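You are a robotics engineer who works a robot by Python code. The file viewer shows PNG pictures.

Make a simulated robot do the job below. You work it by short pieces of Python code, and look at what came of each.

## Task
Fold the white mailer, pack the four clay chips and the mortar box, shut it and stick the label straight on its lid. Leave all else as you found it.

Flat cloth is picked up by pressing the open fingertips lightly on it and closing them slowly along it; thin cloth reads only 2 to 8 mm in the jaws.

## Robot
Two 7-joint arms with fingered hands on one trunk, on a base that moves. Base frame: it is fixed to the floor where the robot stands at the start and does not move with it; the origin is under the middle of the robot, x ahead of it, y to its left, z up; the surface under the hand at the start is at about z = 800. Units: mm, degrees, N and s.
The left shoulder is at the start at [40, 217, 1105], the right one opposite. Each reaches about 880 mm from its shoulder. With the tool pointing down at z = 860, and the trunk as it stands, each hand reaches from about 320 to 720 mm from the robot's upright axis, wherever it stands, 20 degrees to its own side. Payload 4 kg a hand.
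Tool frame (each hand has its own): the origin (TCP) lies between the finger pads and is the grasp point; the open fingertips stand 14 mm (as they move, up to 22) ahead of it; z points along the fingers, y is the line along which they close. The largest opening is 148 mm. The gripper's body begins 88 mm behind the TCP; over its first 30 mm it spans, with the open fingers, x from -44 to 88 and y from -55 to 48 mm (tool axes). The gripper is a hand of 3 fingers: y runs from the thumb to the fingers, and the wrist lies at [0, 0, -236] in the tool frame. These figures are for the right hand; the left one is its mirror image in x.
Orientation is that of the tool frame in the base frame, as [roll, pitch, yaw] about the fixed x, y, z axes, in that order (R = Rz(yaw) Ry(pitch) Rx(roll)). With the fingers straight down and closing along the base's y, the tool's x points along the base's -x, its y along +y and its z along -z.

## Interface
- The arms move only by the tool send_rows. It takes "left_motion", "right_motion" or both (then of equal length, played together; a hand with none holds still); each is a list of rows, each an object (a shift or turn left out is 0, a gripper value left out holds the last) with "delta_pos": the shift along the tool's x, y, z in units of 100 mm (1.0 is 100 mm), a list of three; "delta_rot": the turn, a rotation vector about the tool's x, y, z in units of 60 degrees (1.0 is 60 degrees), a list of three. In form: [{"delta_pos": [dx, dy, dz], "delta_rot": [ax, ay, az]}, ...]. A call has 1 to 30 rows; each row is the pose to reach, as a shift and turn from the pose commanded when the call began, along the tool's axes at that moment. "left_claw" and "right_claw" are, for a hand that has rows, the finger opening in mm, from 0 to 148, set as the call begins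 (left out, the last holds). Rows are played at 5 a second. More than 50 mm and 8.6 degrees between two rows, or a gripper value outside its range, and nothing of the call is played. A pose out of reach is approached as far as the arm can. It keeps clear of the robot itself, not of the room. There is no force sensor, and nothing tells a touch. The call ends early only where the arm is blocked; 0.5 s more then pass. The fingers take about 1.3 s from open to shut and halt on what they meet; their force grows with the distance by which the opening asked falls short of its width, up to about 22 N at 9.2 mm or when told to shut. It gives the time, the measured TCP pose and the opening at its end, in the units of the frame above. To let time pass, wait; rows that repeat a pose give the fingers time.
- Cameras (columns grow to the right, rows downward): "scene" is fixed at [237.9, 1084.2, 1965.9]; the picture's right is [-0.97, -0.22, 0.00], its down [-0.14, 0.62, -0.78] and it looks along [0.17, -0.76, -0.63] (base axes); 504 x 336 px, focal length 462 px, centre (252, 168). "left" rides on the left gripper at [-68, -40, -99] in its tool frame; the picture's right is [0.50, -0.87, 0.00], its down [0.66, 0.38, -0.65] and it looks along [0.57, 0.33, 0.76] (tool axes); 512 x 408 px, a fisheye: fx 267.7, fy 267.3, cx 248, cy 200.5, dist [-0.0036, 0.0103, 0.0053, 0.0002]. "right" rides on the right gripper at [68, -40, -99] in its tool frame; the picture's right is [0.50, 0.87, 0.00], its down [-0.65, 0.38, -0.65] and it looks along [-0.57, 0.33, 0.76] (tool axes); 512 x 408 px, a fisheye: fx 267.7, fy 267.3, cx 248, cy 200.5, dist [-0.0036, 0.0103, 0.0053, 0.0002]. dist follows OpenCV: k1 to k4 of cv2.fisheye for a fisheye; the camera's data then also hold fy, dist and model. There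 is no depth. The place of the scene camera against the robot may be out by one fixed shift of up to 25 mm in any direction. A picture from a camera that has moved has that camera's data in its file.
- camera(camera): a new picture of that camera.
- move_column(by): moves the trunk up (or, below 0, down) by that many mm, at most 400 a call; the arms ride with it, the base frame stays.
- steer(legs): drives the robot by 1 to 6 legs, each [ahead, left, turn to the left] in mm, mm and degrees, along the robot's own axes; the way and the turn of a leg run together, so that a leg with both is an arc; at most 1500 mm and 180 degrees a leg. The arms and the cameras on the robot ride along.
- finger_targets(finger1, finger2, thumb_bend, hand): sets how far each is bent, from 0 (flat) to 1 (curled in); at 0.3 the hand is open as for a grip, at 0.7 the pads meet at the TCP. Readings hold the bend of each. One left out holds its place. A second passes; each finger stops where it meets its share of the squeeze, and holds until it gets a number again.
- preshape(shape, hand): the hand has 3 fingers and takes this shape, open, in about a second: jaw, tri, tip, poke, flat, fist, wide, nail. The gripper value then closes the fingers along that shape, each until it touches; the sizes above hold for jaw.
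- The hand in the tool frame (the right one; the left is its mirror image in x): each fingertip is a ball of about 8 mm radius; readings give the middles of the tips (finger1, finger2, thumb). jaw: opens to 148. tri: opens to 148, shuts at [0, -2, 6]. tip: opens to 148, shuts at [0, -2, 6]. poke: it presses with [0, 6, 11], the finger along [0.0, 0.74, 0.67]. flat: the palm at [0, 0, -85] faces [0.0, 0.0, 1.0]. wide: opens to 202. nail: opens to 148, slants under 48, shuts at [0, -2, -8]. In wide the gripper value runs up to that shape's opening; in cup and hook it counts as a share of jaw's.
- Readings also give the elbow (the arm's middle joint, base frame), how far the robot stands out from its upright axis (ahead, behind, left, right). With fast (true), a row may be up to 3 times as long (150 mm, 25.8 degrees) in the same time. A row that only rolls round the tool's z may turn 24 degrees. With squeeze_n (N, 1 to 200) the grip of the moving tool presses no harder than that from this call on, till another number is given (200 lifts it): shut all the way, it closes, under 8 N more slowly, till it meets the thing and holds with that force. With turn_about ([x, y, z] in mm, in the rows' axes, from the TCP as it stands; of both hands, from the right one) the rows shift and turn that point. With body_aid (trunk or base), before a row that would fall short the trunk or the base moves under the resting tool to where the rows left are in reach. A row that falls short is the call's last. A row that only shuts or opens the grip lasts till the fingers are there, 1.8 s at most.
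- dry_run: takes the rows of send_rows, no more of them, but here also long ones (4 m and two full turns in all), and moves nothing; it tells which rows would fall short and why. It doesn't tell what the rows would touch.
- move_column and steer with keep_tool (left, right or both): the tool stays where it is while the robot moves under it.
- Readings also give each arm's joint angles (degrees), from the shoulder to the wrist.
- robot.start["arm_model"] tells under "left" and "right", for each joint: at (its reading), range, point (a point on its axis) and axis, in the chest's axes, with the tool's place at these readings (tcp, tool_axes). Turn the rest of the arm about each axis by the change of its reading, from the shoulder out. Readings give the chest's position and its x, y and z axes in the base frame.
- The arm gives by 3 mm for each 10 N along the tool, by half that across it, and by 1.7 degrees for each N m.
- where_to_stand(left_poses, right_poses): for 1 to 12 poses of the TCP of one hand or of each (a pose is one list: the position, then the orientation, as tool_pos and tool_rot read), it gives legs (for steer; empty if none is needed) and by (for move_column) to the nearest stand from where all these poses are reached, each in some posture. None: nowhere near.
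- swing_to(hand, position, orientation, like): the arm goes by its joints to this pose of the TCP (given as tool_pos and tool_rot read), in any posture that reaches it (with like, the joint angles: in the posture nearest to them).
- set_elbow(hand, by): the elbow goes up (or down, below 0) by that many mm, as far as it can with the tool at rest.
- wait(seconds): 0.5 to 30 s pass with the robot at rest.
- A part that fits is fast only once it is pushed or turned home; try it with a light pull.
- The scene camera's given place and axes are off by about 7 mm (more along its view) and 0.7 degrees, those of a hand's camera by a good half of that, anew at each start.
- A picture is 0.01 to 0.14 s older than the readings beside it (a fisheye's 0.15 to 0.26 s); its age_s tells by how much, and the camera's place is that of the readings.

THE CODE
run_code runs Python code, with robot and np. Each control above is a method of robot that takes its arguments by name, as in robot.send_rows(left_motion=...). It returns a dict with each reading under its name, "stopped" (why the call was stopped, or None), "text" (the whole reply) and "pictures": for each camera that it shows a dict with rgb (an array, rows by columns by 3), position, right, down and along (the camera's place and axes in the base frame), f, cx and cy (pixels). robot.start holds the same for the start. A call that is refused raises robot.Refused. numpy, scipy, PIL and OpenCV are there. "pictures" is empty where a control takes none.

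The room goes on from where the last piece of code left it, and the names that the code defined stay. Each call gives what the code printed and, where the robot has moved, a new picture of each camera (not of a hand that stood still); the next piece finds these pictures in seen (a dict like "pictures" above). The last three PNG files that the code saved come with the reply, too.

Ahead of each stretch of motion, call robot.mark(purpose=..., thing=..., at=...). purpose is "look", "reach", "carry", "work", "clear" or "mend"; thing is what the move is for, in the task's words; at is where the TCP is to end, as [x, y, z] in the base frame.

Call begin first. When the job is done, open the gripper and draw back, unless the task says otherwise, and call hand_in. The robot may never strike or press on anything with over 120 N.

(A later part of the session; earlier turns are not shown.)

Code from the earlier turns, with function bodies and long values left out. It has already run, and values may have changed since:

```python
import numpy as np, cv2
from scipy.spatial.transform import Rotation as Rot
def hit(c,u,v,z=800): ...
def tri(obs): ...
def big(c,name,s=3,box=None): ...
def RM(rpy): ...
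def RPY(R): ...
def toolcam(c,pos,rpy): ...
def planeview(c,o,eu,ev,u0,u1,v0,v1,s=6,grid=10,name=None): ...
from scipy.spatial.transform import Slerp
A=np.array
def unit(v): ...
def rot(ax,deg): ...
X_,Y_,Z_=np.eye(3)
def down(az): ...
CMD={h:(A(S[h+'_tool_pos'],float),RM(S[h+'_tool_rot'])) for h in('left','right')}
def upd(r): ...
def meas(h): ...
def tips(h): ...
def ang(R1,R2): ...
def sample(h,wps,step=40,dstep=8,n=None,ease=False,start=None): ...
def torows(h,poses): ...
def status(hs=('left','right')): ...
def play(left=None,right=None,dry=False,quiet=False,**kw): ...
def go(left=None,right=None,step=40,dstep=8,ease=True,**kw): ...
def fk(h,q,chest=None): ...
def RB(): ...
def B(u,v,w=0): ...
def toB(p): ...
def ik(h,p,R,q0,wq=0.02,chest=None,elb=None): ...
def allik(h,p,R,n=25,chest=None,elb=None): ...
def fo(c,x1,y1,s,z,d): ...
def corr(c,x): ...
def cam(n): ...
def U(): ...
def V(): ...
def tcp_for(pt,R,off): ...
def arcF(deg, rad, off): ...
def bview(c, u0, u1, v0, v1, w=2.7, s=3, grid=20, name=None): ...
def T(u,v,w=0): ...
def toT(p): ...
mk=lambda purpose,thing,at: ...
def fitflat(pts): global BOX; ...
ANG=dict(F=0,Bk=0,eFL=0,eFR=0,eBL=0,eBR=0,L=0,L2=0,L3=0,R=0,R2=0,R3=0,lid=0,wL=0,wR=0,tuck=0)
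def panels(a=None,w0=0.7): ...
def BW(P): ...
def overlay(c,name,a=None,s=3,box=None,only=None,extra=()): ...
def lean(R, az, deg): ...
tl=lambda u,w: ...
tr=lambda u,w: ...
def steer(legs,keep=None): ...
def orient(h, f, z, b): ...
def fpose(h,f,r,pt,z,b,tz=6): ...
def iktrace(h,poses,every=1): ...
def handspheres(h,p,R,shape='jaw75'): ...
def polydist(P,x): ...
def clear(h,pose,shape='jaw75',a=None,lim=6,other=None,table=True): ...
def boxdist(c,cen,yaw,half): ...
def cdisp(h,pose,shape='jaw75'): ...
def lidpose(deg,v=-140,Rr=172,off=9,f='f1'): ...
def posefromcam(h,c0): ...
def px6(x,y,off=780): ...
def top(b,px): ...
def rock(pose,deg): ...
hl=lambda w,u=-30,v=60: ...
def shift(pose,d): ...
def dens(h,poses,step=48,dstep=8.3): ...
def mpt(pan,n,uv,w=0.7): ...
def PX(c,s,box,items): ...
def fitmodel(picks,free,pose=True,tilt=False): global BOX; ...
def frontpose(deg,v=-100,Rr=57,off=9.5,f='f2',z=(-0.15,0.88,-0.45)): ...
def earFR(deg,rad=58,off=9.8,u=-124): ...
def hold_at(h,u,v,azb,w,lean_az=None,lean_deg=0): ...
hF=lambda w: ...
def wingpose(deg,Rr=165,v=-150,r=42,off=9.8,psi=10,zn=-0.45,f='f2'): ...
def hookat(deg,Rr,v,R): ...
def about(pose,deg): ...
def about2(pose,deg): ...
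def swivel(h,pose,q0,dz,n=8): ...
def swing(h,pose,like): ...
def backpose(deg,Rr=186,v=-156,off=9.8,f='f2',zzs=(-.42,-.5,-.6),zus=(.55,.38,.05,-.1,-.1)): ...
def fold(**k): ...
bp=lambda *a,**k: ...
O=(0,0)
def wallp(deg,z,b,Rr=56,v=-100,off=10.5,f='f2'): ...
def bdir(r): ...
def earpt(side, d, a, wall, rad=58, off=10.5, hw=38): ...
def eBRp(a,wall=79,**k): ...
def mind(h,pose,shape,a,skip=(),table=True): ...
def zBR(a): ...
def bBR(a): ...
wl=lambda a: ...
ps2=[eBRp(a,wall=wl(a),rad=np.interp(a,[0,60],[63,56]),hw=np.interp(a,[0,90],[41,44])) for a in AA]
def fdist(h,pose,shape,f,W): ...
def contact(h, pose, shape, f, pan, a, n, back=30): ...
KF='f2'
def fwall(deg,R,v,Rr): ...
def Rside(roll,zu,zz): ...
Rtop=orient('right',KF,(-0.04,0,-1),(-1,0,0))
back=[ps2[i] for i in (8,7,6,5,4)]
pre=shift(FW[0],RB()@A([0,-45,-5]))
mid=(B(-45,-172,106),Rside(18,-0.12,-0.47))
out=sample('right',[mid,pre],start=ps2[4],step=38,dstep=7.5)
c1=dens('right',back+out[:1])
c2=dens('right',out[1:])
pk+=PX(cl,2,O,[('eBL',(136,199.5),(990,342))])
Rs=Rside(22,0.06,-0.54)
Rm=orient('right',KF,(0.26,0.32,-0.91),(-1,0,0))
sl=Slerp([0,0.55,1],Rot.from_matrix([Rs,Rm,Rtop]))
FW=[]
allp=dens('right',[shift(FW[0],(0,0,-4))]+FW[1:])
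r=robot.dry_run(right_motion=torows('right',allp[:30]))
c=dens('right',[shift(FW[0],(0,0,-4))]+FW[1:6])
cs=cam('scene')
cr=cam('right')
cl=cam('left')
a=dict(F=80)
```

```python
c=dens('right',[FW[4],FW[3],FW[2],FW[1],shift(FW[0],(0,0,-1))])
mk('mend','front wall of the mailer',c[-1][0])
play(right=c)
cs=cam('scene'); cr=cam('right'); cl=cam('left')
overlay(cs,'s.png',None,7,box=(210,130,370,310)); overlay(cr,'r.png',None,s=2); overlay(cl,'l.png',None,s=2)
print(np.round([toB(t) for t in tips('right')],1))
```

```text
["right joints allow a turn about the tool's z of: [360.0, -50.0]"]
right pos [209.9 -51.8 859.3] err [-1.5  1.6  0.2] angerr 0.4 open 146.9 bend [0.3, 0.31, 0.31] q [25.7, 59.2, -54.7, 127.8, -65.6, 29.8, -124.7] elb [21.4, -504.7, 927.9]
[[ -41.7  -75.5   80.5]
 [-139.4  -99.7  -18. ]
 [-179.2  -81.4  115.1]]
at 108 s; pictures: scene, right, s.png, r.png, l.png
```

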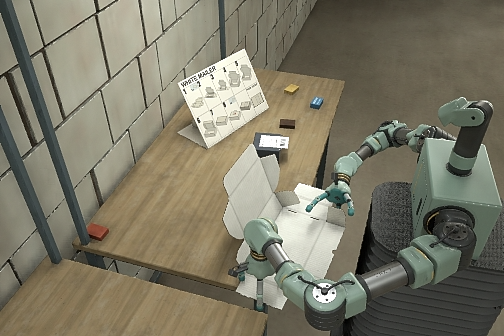

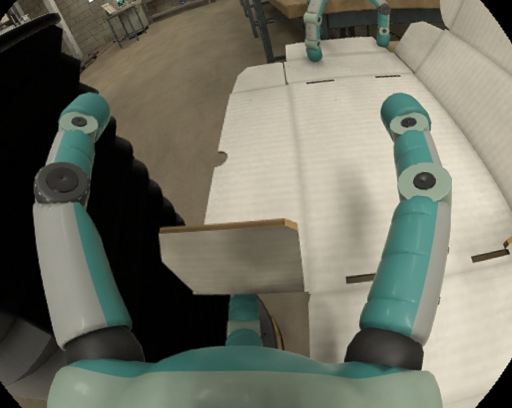

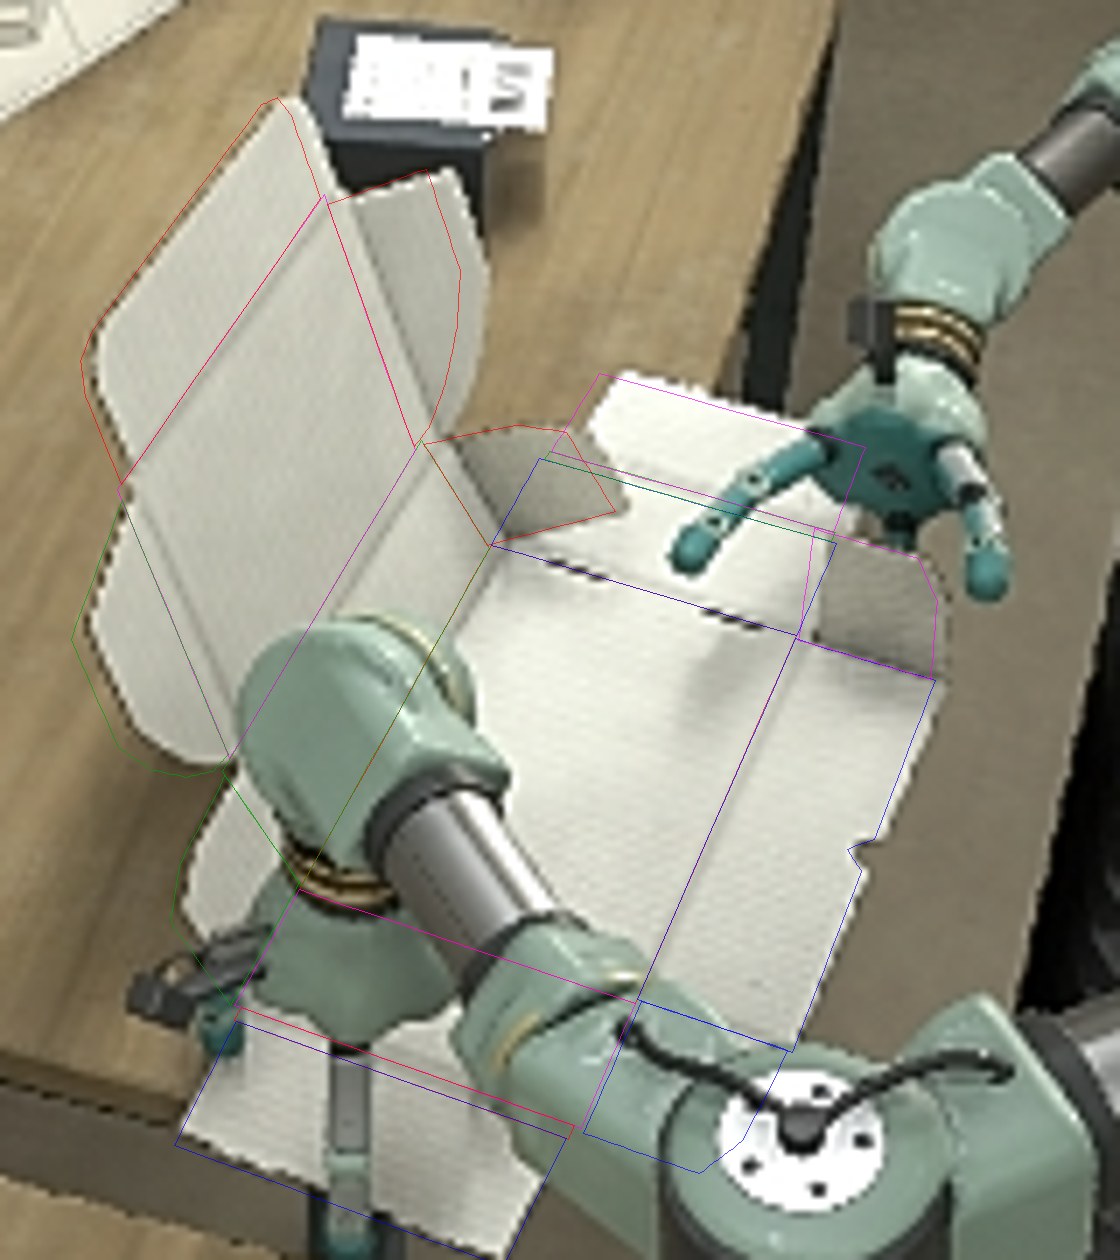

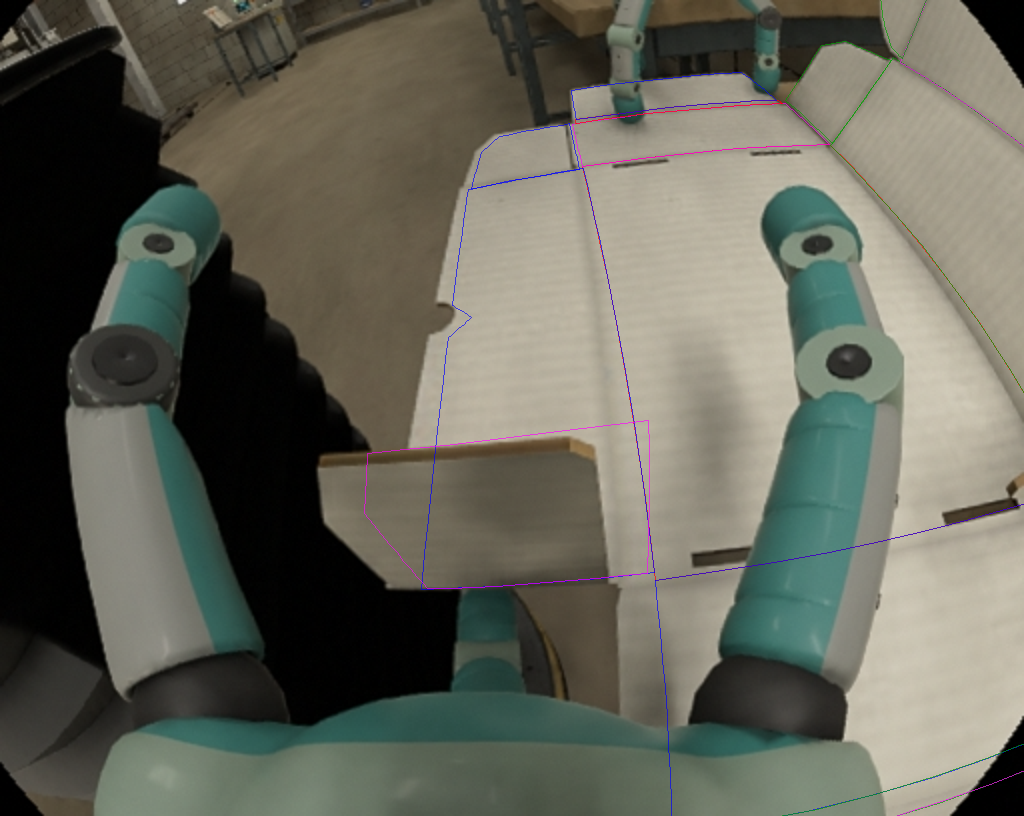

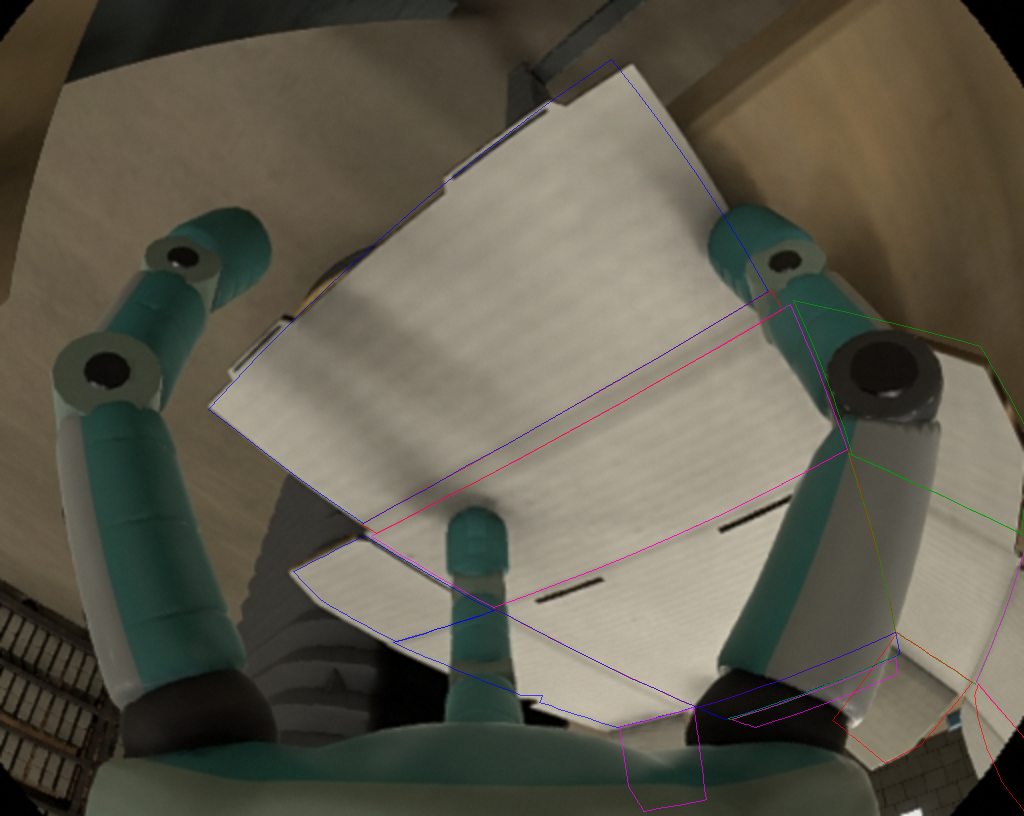

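```python
pk=PX(cr,2,O,[('base',(-60,-119.5),(693,561)),('base',(26,-119.5),(945,518)),('base',(-60,119.5),(613,166)),('base',(-26,119.5),(667,160)),('base',(26,119.5),(752,154)),('base',(60,119.5),(800,151)),('F',(-154,-122.5),(387,586))])
pk+=PX(cl,2,O,[('base',(-60,119.5),(537,602)),('base',(-26,119.5),(602,579)),('base',(26,119.5),(720,531)),('eFL',(-136,199.5),(290,572)),('L3',(75.3,275.5),(632,65)),('L3',(-75.3,275.5),(208,407))])
pk+=PX(cs,7,(210,130,370,310),[('lid',(312,-114),(350,200)),('lid',(312,114),(130,480)),('R3',(75.3,-275.5),(620,370)),('F',(-154,-122.5),(945,683)),('lid',(154.5,-114),(440,440))])
fitmodel(pk,['Bk','lid'],pose=True)
RL=CMD['left'][1]
tgt=(B(2,72,4.5),down(np.degrees(np.arctan2(RL[1,1],RL[0,1]))))
up=(CMD['left'][0]+A([0,0,32]),RL)
wp=[(up[0],RL),(B(3,200,46),tgt[1]),(B(2,90,44),tgt[1]),(B(2,72,30),tgt[1]),(B(2,72,16),tgt[1]),tgt]
ps=sample('left',wp[:4],step=40,ease=True)+wp[4:]
oth=handspheres('right',*CMD['right'],'jaw148')
for p in ps: print(np.round(toB(p[0])),clear('left',p,'jaw118',lim=12,other=oth))
ps=dens('left',ps)
r=robot.dry_run(left_motion=torows('left',ps)); print(r['text'][:300])
```

```text
c [337.8  14.4] T [-257.8   18.6] yaw -12.5 tilt None {'Bk': 58.2, 'lid': 12.2}
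res [1.  1.5 1.2 1.7 0.2 1.1 3.9 1.1 1.  2.2 0.9 3.8 2.  1.4 0.2 1.3 1.5 1.2]
[  7. 238.  25.] thtip/L3:7 f2tip/L:7 thtip/table:10 f2tip/table:10 f2tip/L2:11 th2/L3:12 f22/L:12
[  5. 216.  42.] 
[  3. 183.  46.] 
[  3. 149.  45.] 
[  2. 115.  44.] 
[ 2. 83. 38.] 
[ 2. 72. 30.] 
[ 2. 72. 16.] f2tip/base:-0 thtip/base:-0 f1tip/L:-0 f1tip/table:3 thtip/table:3 f1tip/base:3 f22/base:5 th2/base:5 f12/L:5 f12/base:7 f12/table:7 th2/table:7 thtip/Bk:8 th2/Bk:10
[ 2. 72.  4.] f1tip/table:-9 thtip/table:-9 f2tip/base:-7 thtip/base:-7 f1tip/L:-7 f22/base:-7 th2/base:-7 f12/L:-7 f12/table:-4 th2/table:-4 f1tip/base:-0 f12/base:-0 th2/Bk:5 thtip/Bk:5
every row is in reach
left fingertips at the last pose, as now bent (base frame): [[344.0, 150.0, 799.0], [300.0, 44.0, 802.0], [418.0, 61.0, 800.0]]
at 108 s; pictures: scene
```

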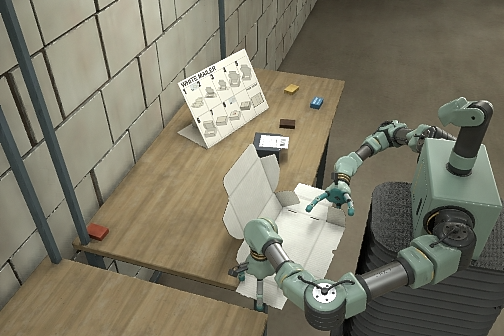

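```python
tgt=(B(3,58,4.5),tgt[1])
wp=[(up[0],RL),(B(3,200,46),tgt[1]),(B(3,78,44),tgt[1]),(B(3,58,30),tgt[1])]
ps=dens('left',sample('left',wp,step=40,ease=True)+[(B(3,58,17),tgt[1]),(B(3,58,9),tgt[1]),tgt])
mk('reach','base of the mailer',tgt[0])
play(left=ps)
cs=cam('scene'); cr=cam('right'); cl=cam('left')
overlay(cs,'s.png',None,7,box=(210,130,370,310)); overlay(cr,'r.png',None,s=2); overlay(cl,'l.png',None,s=2)
print(np.round([toB(t) for t in tips('left')],1))
```

```text
["left joints allow a turn about the tool's z of: [210.0, -170.0]"]
left pos [351.4  68.6 816.3] err [-1.9 -1.8 11.8] angerr 0.3 open 116.1 bend [0.38, 0.38, 0.38] q [81.5, 21.6, -87.4, 98.9, -133.7, 110.4, 20.8] elb [256.0, 332.3, 1053.9]
[[-24.5 117.5  11.9]
 [-39.3   4.1  11.4]
 [ 67.   46.3   9.1]]
at 110 s; pictures: scene, left, s.png, r.png, l.png
```

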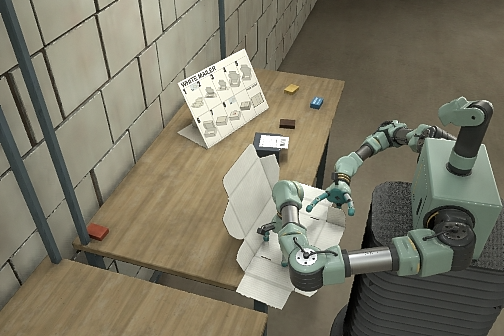

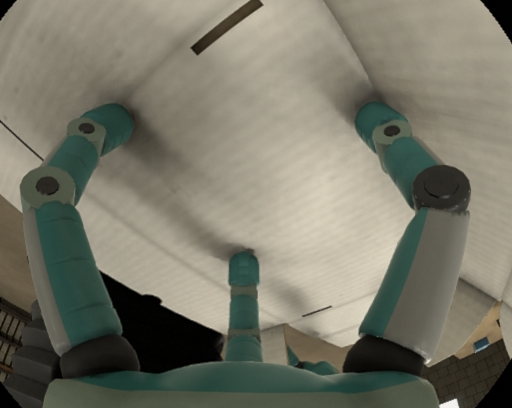

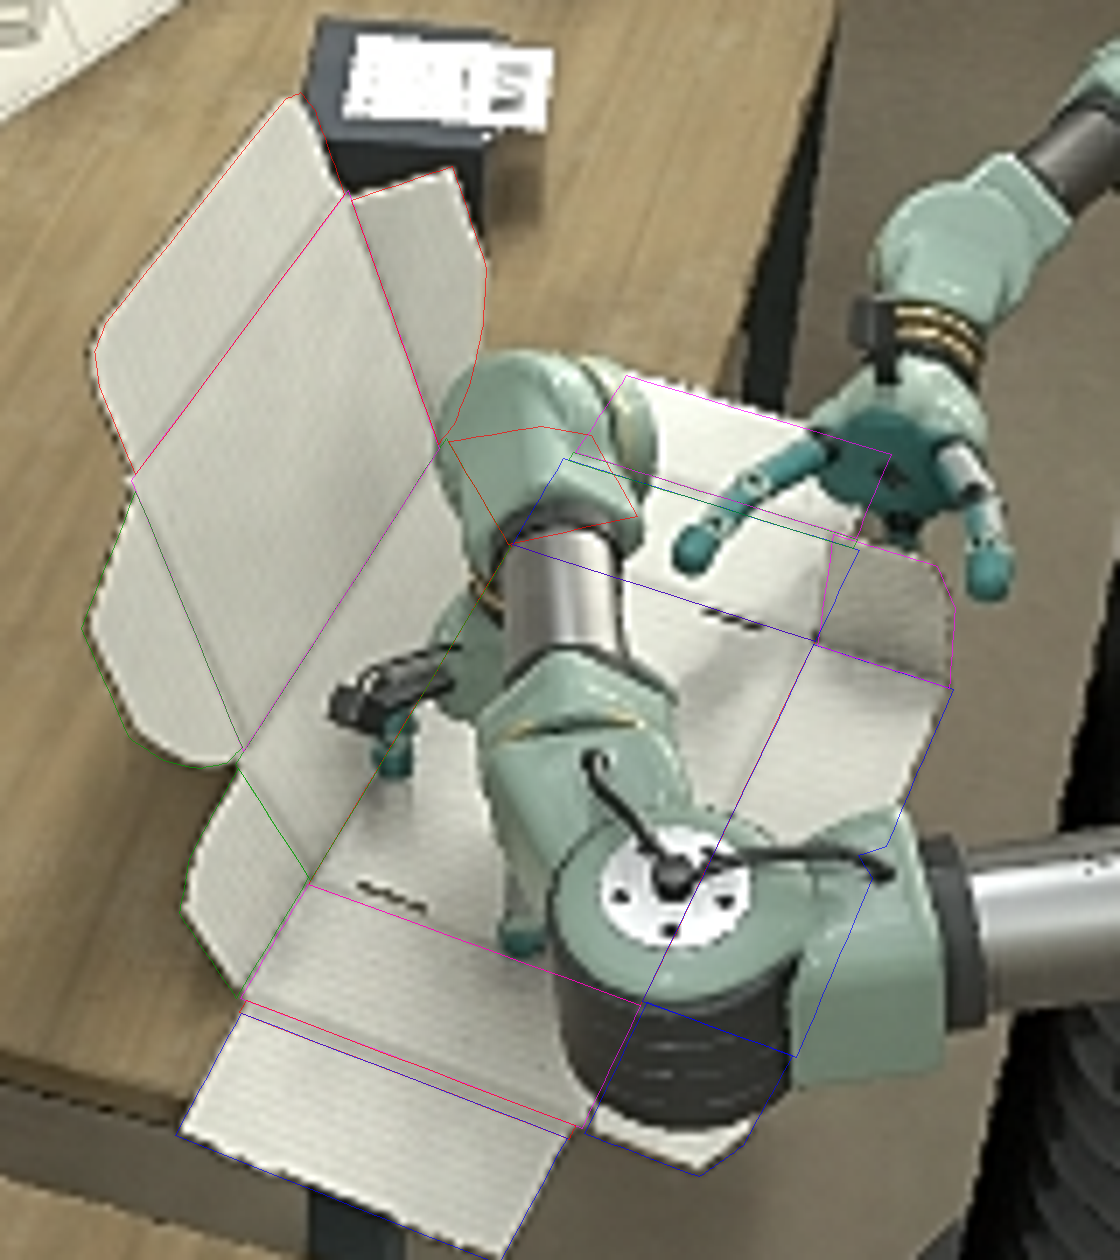

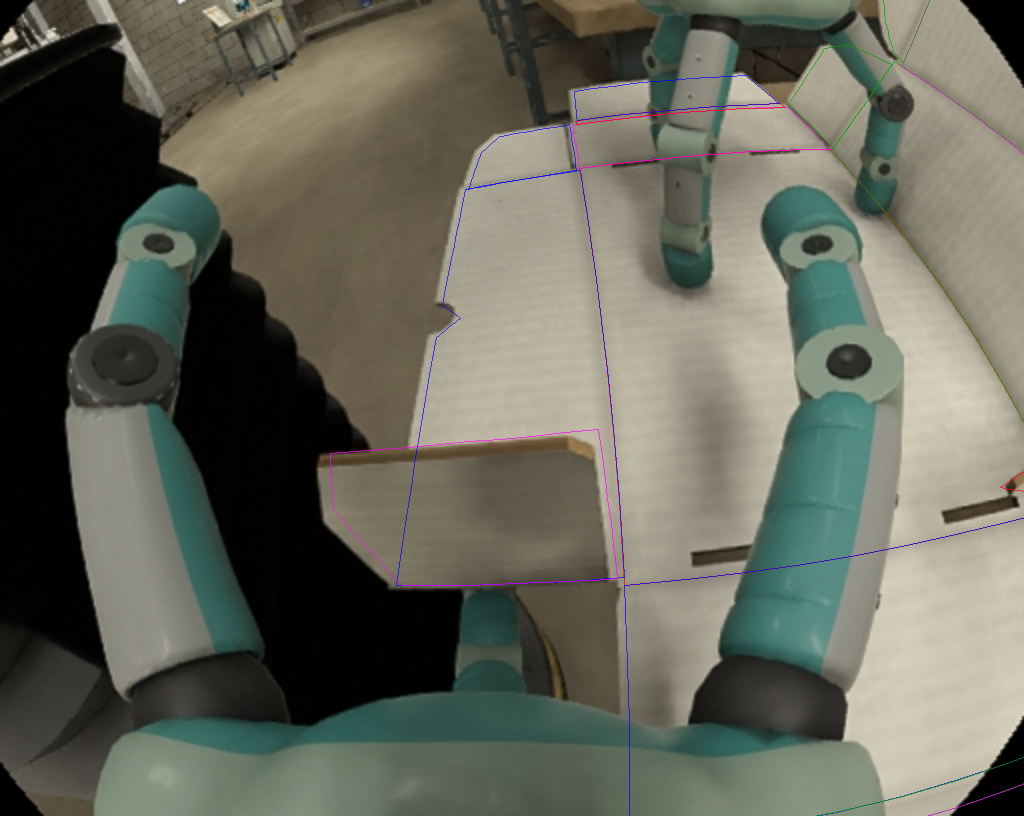

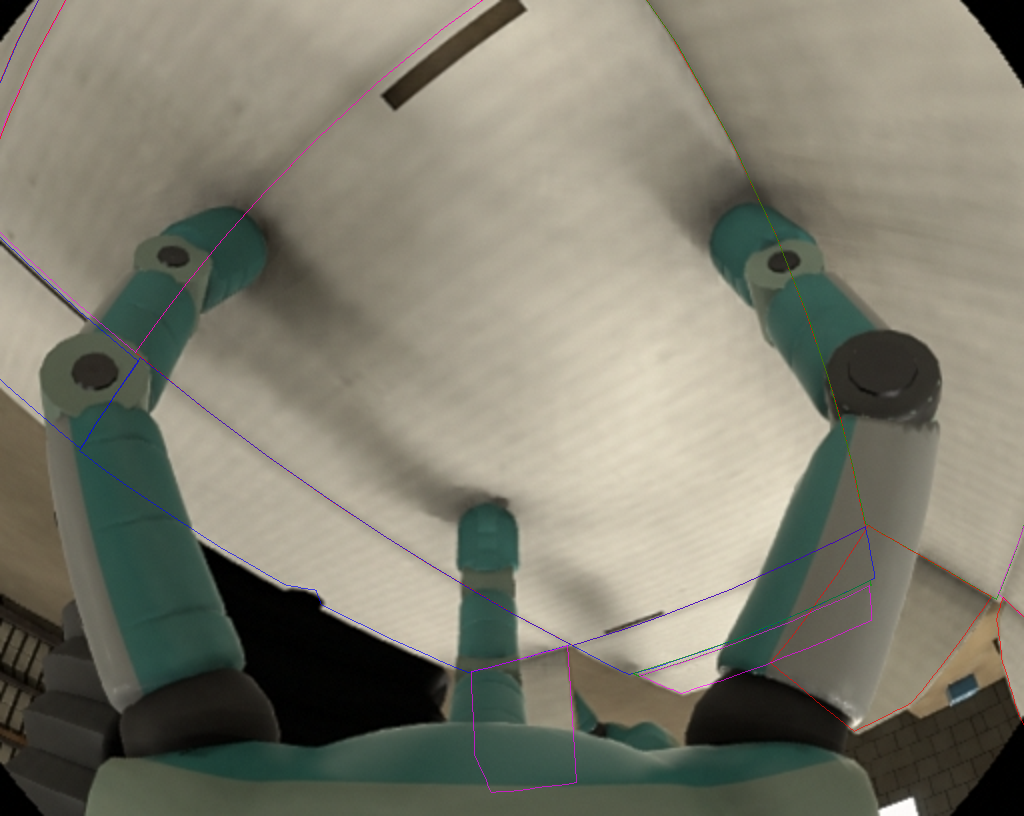

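```python
Rtop=orient('right',KF,(-0.04,0,-1),(-1,0,0))
Rs=Rside(22,0.06,-0.54)
Rm=orient('right',KF,(0.26,0.32,-0.91),(-1,0,0))
sl=Slerp([0,0.55,1],Rot.from_matrix([Rs,Rm,Rtop]))
FW=[]
oth=handspheres('left',*meas('left'),'jaw118')
for deg,roll,zu,zz in [(0,14,-0.08,-0.17),(15,14,-0.08,-0.2),(32,14,-0.06,-0.26),(50,15,-0.03,-0.34),(68,18,0.01,-0.44),(82,22,0.06,-0.54)]:
    p=fwall(deg,Rside(roll,zu,zz),-102,55); FW.append(p); print(deg,clear('right',p,'jaw148',{'F':deg},lim=14,other=oth))
for s_ in np.linspace(0.1,1,10):
    R=sl(s_).as_matrix()
    p=fwall(88,R,np.interp(s_,[0,0.7,1],[-102,-94,-90]),np.interp(s_,[0,0.2,0.5,0.6,0.8,1],[55,61,61,57,44,19])); FW.append(p)
    print('%.1f'%s_,np.round(toB(p[0])),clear('right',p,'jaw148',{'F':88},lim=10,other=oth))
c=dens('right',FW[:4])
mk('work','front wall of the mailer',FW[-1][0])
play(right=c)
cs=cam('scene'); cr=cam('right'); cl=cam('left')
a=dict(F=48)
overlay(cs,'s.png',a,7,box=(210,130,370,310)); overlay(cr,'r.png',a,s=2); overlay(cl,'l.png',a,s=2)
print(np.round([toB(t) for t in tips('right')],1))
```

```text
0 f21/F:1 f21/eFR:1 f22/F:4 f22/eFR:4 f2tip/F:11
15 f21/eFR:1 f21/F:1 f22/F:5 f22/eFR:5 f2tip/F:12
32 f21/F:1 f21/eFR:1 f22/F:5 f22/eFR:5 f2tip/F:13
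50 f21/F:1 f21/eFR:1 f22/F:5 f22/eFR:5 f2tip/F:13
68 f21/F:1 f21/eFR:1 f22/F:4 f22/eFR:5 f2tip/F:10
82 f21/F:1 f21/eFR:1 f22/F:3 f22/eFR:4 f2tip/F:5
0.1 [-45. -71. 117.] f2tip/F:0 f22/F:1 f21/F:1 f21/eFR:3 f22/eFR:4
0.2 [-35. -75. 113.] f2tip/F:0 f22/F:1 f21/F:5 f22/eFR:7 f21/eFR:8
0.3 [-27. -82. 106.] f1tip/eBR:-1 f12/eBR:0 f2tip/F:1 f22/F:1 f21/F:7 f22/eFR:10
0.4 [-21. -90.  98.] f2tip/F:1 f22/F:1 f1tip/eBR:4 f12/eBR:6 f21/F:8
0.5 [ -17. -100.   90.] f2tip/F:1 f22/F:1 f21/F:8
0.6 [ -15. -103.   81.] f2tip/F:0 f22/F:1 f21/F:5
0.7 [-15. -99.  69.] f21/F:1 f22/F:2 f2tip/F:2
0.8 [-18. -96.  58.] f21/F:0 f22/F:4 f2tip/F:6
0.9 [-24. -93.  40.] f21/F:1 f20/F:9
1.0 [-38. -90.  21.] f20/F:1 thtip/base:3 f1tip/R:3 thtip/table:6 f1tip/table:6 f21/F:8 th2/base:8 f12/R:8
["right joints allow a turn about the tool's z of: [300.0, -170.0]"]
right pos [209.6 -38.4 904.4] err [-1.2  1.1 -0.5] angerr 0.1 open 147.6 bend [0.3, 0.24, 0.28] q [47.7, 61.9, -68.7, 141.1, -112.3, 28.2, -61.7] elb [66.6, -516.8, 982.0]
[[ -34.8  -64.2  121.3]
 [-137.4 -107.5   22.8]
 [-171.5  -56.5  158.5]]
at 112 s; pictures: scene, right, left, s.png, r.png, l.png
```

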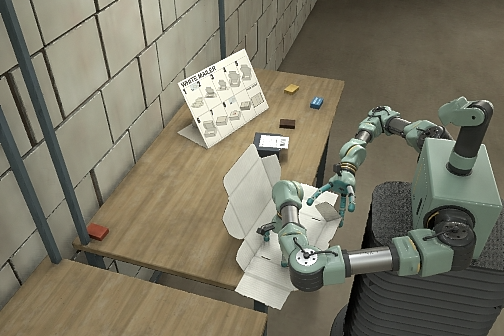

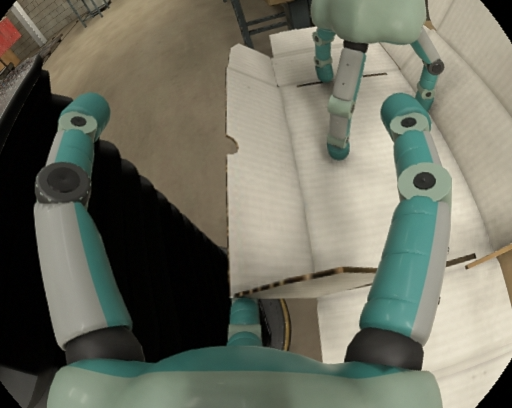

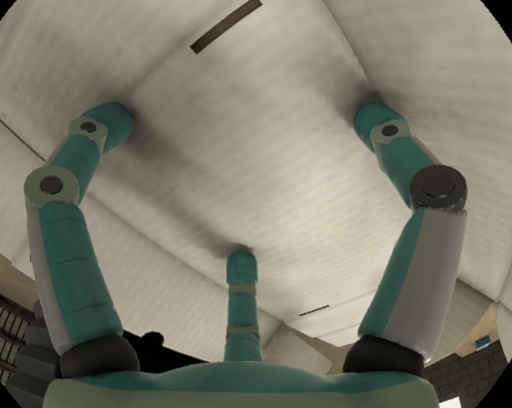

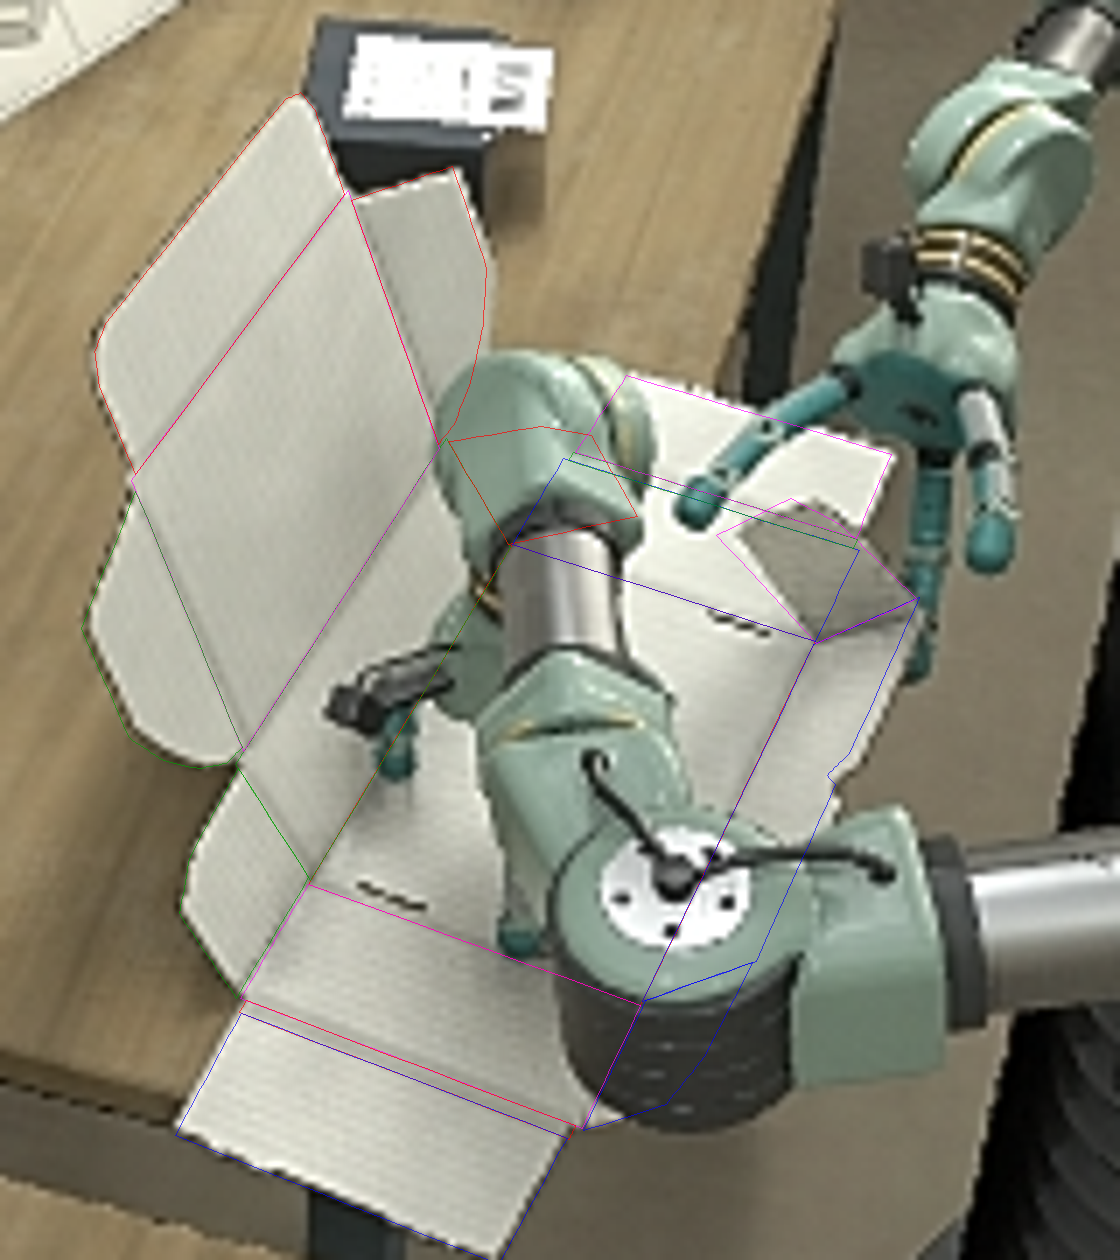

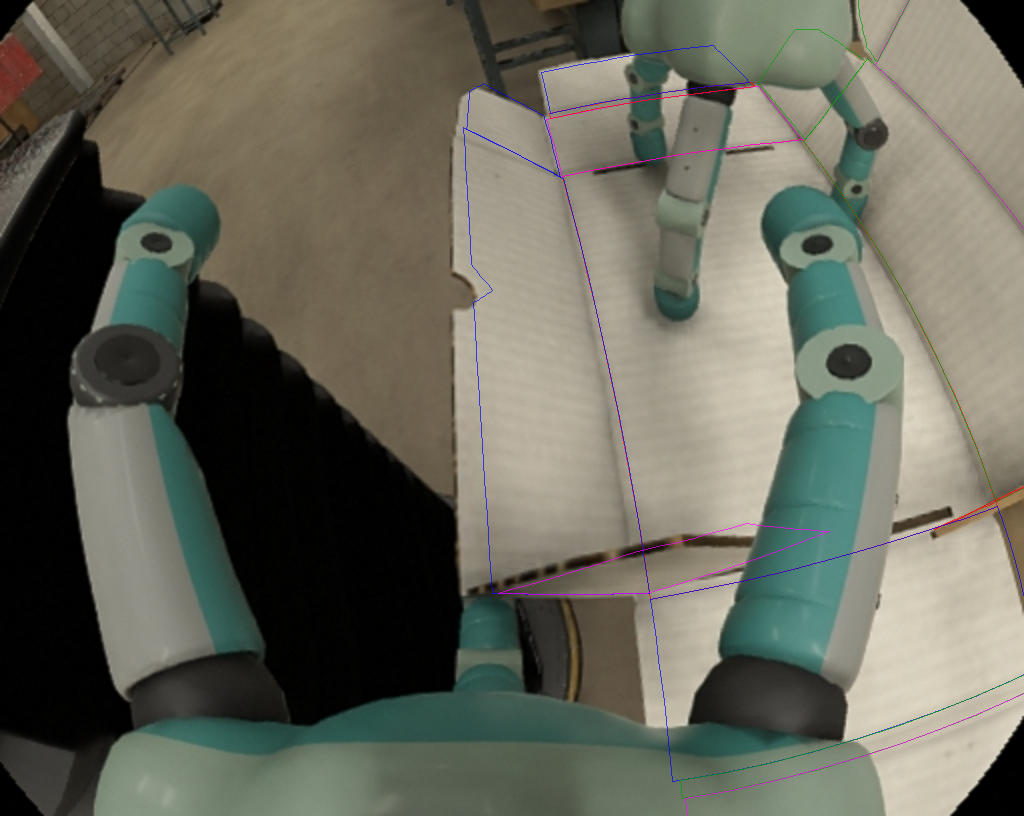

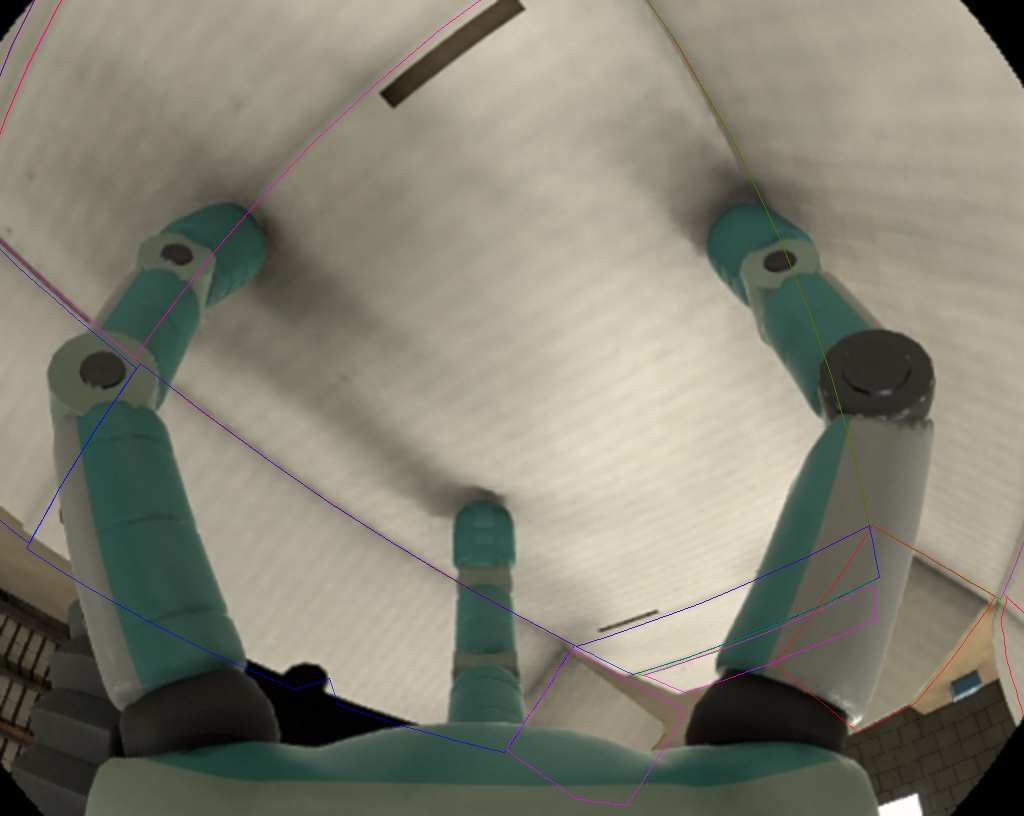

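```python
Rs=Rside(16,0.08,-0.54)
R3=rot(RB()@Y_,-9)@Slerp([0,0.55,1],Rot.from_matrix([Rside(22,0.06,-0.54),Rm,Rtop]))(0.3).as_matrix()
Rm2=orient('right',KF,(0.29,0.3,-0.91),(-1,0,0))
sl=Slerp([0,0.3,0.55,1],Rot.from_matrix([Rs,R3,Rm2,Rtop]))
F2=[fwall(70,Rside(15,0.02,-0.44),-102,56),fwall(84,Rs,-102,57)]
for s_ in np.linspace(0.1,1,10):
    R=sl(s_).as_matrix()
    p=fwall(89,R,np.interp(s_,[0,0.7,1],[-102,-94,-90]),np.interp(s_,[0,0.2,0.5,0.6,0.8,1],[57,60,60,57,44,19])); F2.append(p)
    print('%.1f'%s_,np.round(toB(p[0])),np.round(toB(p[0]+p[1]@A([71,41,6]))),clear('right',p,'jaw148',{'F':88},lim=10,other=oth))
c=dens('right',F2); print(len(c))
r=robot.dry_run(right_motion=torows('right',c)); print(r['text'][:400])
if 'every row is in reach' in r['text']:
    play(right=dens('right',F2[:3]))
    cs=cam('scene'); cr=cam('right')
    a=dict(F=87)
    overlay(cs,'s.png',a,7,box=(210,130,370,310)); overlay(cr,'r.png',a,s=2)
    print(np.round([toB(t) for t in tips('right')],1))
```

```text
0.1 [-52. -70. 123.] [ 29. -80. 128.] f2tip/F:-1 f22/F:-0 f21/F:3 f22/eFR:4 f21/eFR:4
0.2 [-42. -75. 120.] [  36. -100.  119.] f2tip/F:-1 f22/F:0 f21/F:6 f22/eFR:7 f21/eFR:8
0.3 [-33. -82. 115.] [  38. -122.  110.] f2tip/F:-1 f22/F:1 f21/F:8
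0.4 [-24. -89. 105.] [  38. -143.   93.] f2tip/F:-1 f22/F:0 f1tip/eBR:7 f21/F:8
0.5 [-18. -99.  94.] [  31. -164.   78.] f2tip/F:-1 f22/F:0 f21/F:8
0.6 [ -15. -103.   83.] [  26. -173.   68.] f2tip/F:-0 f22/F:-0 f21/F:5
0.7 [-14. -99.  71.] [  27. -170.   58.] f21/F:-0 f22/F:-0 f2tip/F:0
0.8 [-16. -96.  59.] [  24. -166.   47.] f21/F:-1 f22/F:3 f2tip/F:4
0.9 [-23. -93.  41.] [  18. -164.   31.] f21/F:-1 f22/F:9
1.0 [-36. -90.  22.] [   5. -161.   14.] f20/F:-0 thtip/base:4 f1tip/R:4 f21/F:6 thtip/table:7 f1tip/table:7 th2/base:9 f12/R:9
19
right hand would fall short: row 7, 8, 9 (row 7: joint 4 at its end (1 is at the shoulder); short by 2.0 mm and 3.0 degrees; another posture of the arm reaches the last pose; with body_aid the robot looks for a place from which the rows are in reach)
right fingertips at the last pose, as now bent (base frame): [[309.0, -142.0, 815.0], [204.0, -45.0, 821.0], [340.0, -4.0, 815.0]]
at 112 s; pictures: scene
```

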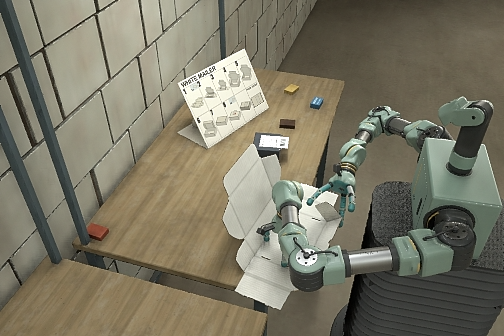

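```python
Rs=Rside(14,0.03,-0.54)
R3=orient('right',KF,(0.12,0.62,-0.775),(-0.5,-0.5,-0.4))
def Rk(z,az):  # f2 lies toward horizontal azimuth az (box), projected
    return orient('right',KF,z,(np.cos(np.radians(az)),np.sin(np.radians(az)),0))
best=None
for az3 in (230,240,250):
  for az5 in (190,205):
    R3=Rk((0.13,0.6,-0.79),az3); Rm2=Rk((0.22,0.28,-0.93),az5)
    sl=Slerp([0,0.3,0.6,1],Rot.from_matrix([Rs,R3,Rm2,Rtop]))
    G=[]; worst=99
    for s_ in np.linspace(0.1,1,10):
        R=sl(s_).as_matrix()
        p=fwall(89,R,np.interp(s_,[0,0.7,1],[-102,-96,-90]),np.interp(s_,[0,0.2,0.6,0.7,0.85,1],[57,60,60,56,42,19])); G.append(p)
        W_=BW(panels({'F':88})['eBR'][0]); worst=min(worst,fdist('right',p,'jaw148','f1',W_))
    wr=min(np.linalg.norm(p[0]-236*p[1][:,2]-A([-90,-210,1100])) for p in G)
    print(az3,az5,'f1/eBR %.1f'%worst,'wrist dist %.0f'%wr,'turn',[round(ang(a,b)) for a,b in zip([Rs,R3,Rm2],[R3,Rm2,Rtop])])
print(np.linalg.norm(CMD['right'][0]-236*CMD['right'][1][:,2]-A([-90,-210,1100])), [round(np.linalg.norm(p[0]-236*p[1][:,2]-A([-90,-210,1100]))) for p in F2])
```

```text
230 190 f1/eBR -8.3 wrist dist 301 turn [32, 39, 24]
230 205 f1/eBR -9.4 wrist dist 301 turn [32, 27, 33]
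240 190 f1/eBR 0.1 wrist dist 299 turn [24, 49, 24]
240 205 f1/eBR -9.4 wrist dist 299 turn [24, 36, 33]
250 190 f1/eBR 10.0 wrist dist 295 turn [21, 60, 24]
250 205 f1/eBR -9.4 wrist dist 295 turn [21, 46, 33]
287.8036340258632 [282, 287, 279, 268, 263, 281, 303, 328, 353, 375, 395, 410]
at 112 s; pictures: none, as the robot has not moved
```

```python
R3=Rk((0.13,0.6,-0.79),248); Rm2=Rk((0.22,0.28,-0.93),188)
sl=Slerp([0,0.22,0.72,1],Rot.from_matrix([Rs,R3,Rm2,Rtop]))
F2=[fwall(70,Rside(14,0.0,-0.44),-102,56),fwall(84,Rs,-102,57)]
for s_ in np.linspace(1/14,1,14):
    R=sl(s_).as_matrix()
    p=fwall(89,R,np.interp(s_,[0,0.75,1],[-102,-97,-90]),np.interp(s_,[0,0.2,0.7,0.8,0.9,1],[57,60,60,54,40,20])); F2.append(p)
    print('%.2f'%s_,np.round(toB(p[0])),np.round(toB(p[0]+p[1]@A([71,41,6]))),clear('right',p,'jaw148',{'F':88},lim=10,other=oth))
c=dens('right',F2); print(len(c))
r=robot.dry_run(right_motion=torows('right',c)); print(r['text'][:400])
if 'every row is in reach' in r['text']:
    play(right=dens('right',F2[:4]))
    cs=cam('scene'); cr=cam('right')
    a=dict(F=87)
    overlay(cs,'s.png',a,7,box=(210,130,370,310)); overlay(cr,'r.png',a,s=2)
    print(np.round([toB(t) for t in tips('right')],1))
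```

```text
0.07 [-67. -58. 124.] [ 14. -48. 136.] f22/F:-1 f2tip/F:-1 f21/F:1 f22/eFR:2 f21/eFR:3
0.14 [-65. -52. 120.] [ 16. -44. 131.] f2tip/F:-1 f22/F:-0 f21/F:4 f22/eFR:5 f21/eFR:7
0.21 [-63. -46. 115.] [ 18. -40. 125.] f2tip/F:-1 f22/F:-0 f21/F:6 f22/eFR:8
0.29 [-54. -49. 112.] [ 28. -53. 118.] f2tip/F:-1 f22/F:-0 f21/F:7 f22/eFR:9
0.36 [-44. -53. 108.] [ 36. -68. 110.] f2tip/F:-1 f22/F:-0 f21/F:7
0.43 [-36. -59. 104.] [ 42. -85. 102.] f2tip/F:-1 f22/F:-0 f21/F:7 thtip/o_palm:16 thtip/o_body:20
0.50 [-29. -66. 100.] [  45. -103.   94.] f2tip/F:-1 f22/F:-0 thtip/o_palm:2 th2/o_palm:7 f21/F:7 thtip/o_body:11 th2/o_body:13 thtip/o_f20:15
0.57 [-23. -74.  96.] [  45. -120.   87.] f2tip/F:-1 thtip/o_palm:-0 f22/F:-0 f12/eBR:0 f1tip/eBR:0 th2/o_palm:4 f21/F:7 thtip/o_body:12 th2/o_body:13 thtip/o_f20:14 th2/o_f20:18
0.64 [-18. -83.  91.] [  42. -138.   80.] f1tip/eBR:-1 f2tip/F:-1 f22/F:-0 f12/eBR:0 thtip/o_palm:5 th2/o_palm:7 f21/F:7
0.71 [-15. -92.  86.] [  36. -155.   73.] f2tip/F:-1 f22/F:-0 f21/F:6 thtip/o_palm:19
0.79 [-13. -92.  76.] [  35. -158.   63.] f22/F:-1 f2tip/F:-0 f21/F:2
0.86 [-17. -91.  61.] [  29. -159.   50.] f21/F:-1 f22/F:2 f2tip/F:4
0.93 [-22. -90.  43.] [  21. -160.   34.] f21/F:-0 f22/F:8
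1.00 [-35. -90.  23.] [   5. -161.   15.] f20/F:-0 thtip/base:5 f1tip/R:5 f21/F:6 thtip/table:8 f1tip/table:8
22
every row is in reach
right fingertips at the last pose, as now bent (base frame): [[309.0, -142.0, 817.0], [205.0, -45.0, 822.0], [341.0, -4.0, 816.0]]
["right joints allow a turn about the tool's z of: [260.0, -200.0]"]
right pos [263.7 -18.1 922.3] err [1.  4.2 2.6] angerr 0.4 open 146.6 bend [0.3, 0.32, 0.31] q [72.3, 45.2, -71.4, 139.4, -132.1, 73.1, -40.5] elb [180.2, -445.8, 1028.9]
[[  15.6  -39.3  133.2]
 [ -93.6  -91.4   64.2]
 [-116.7    4.7  159.6]]
at 113 s; pictures: scene, right, s.png, r.png
```

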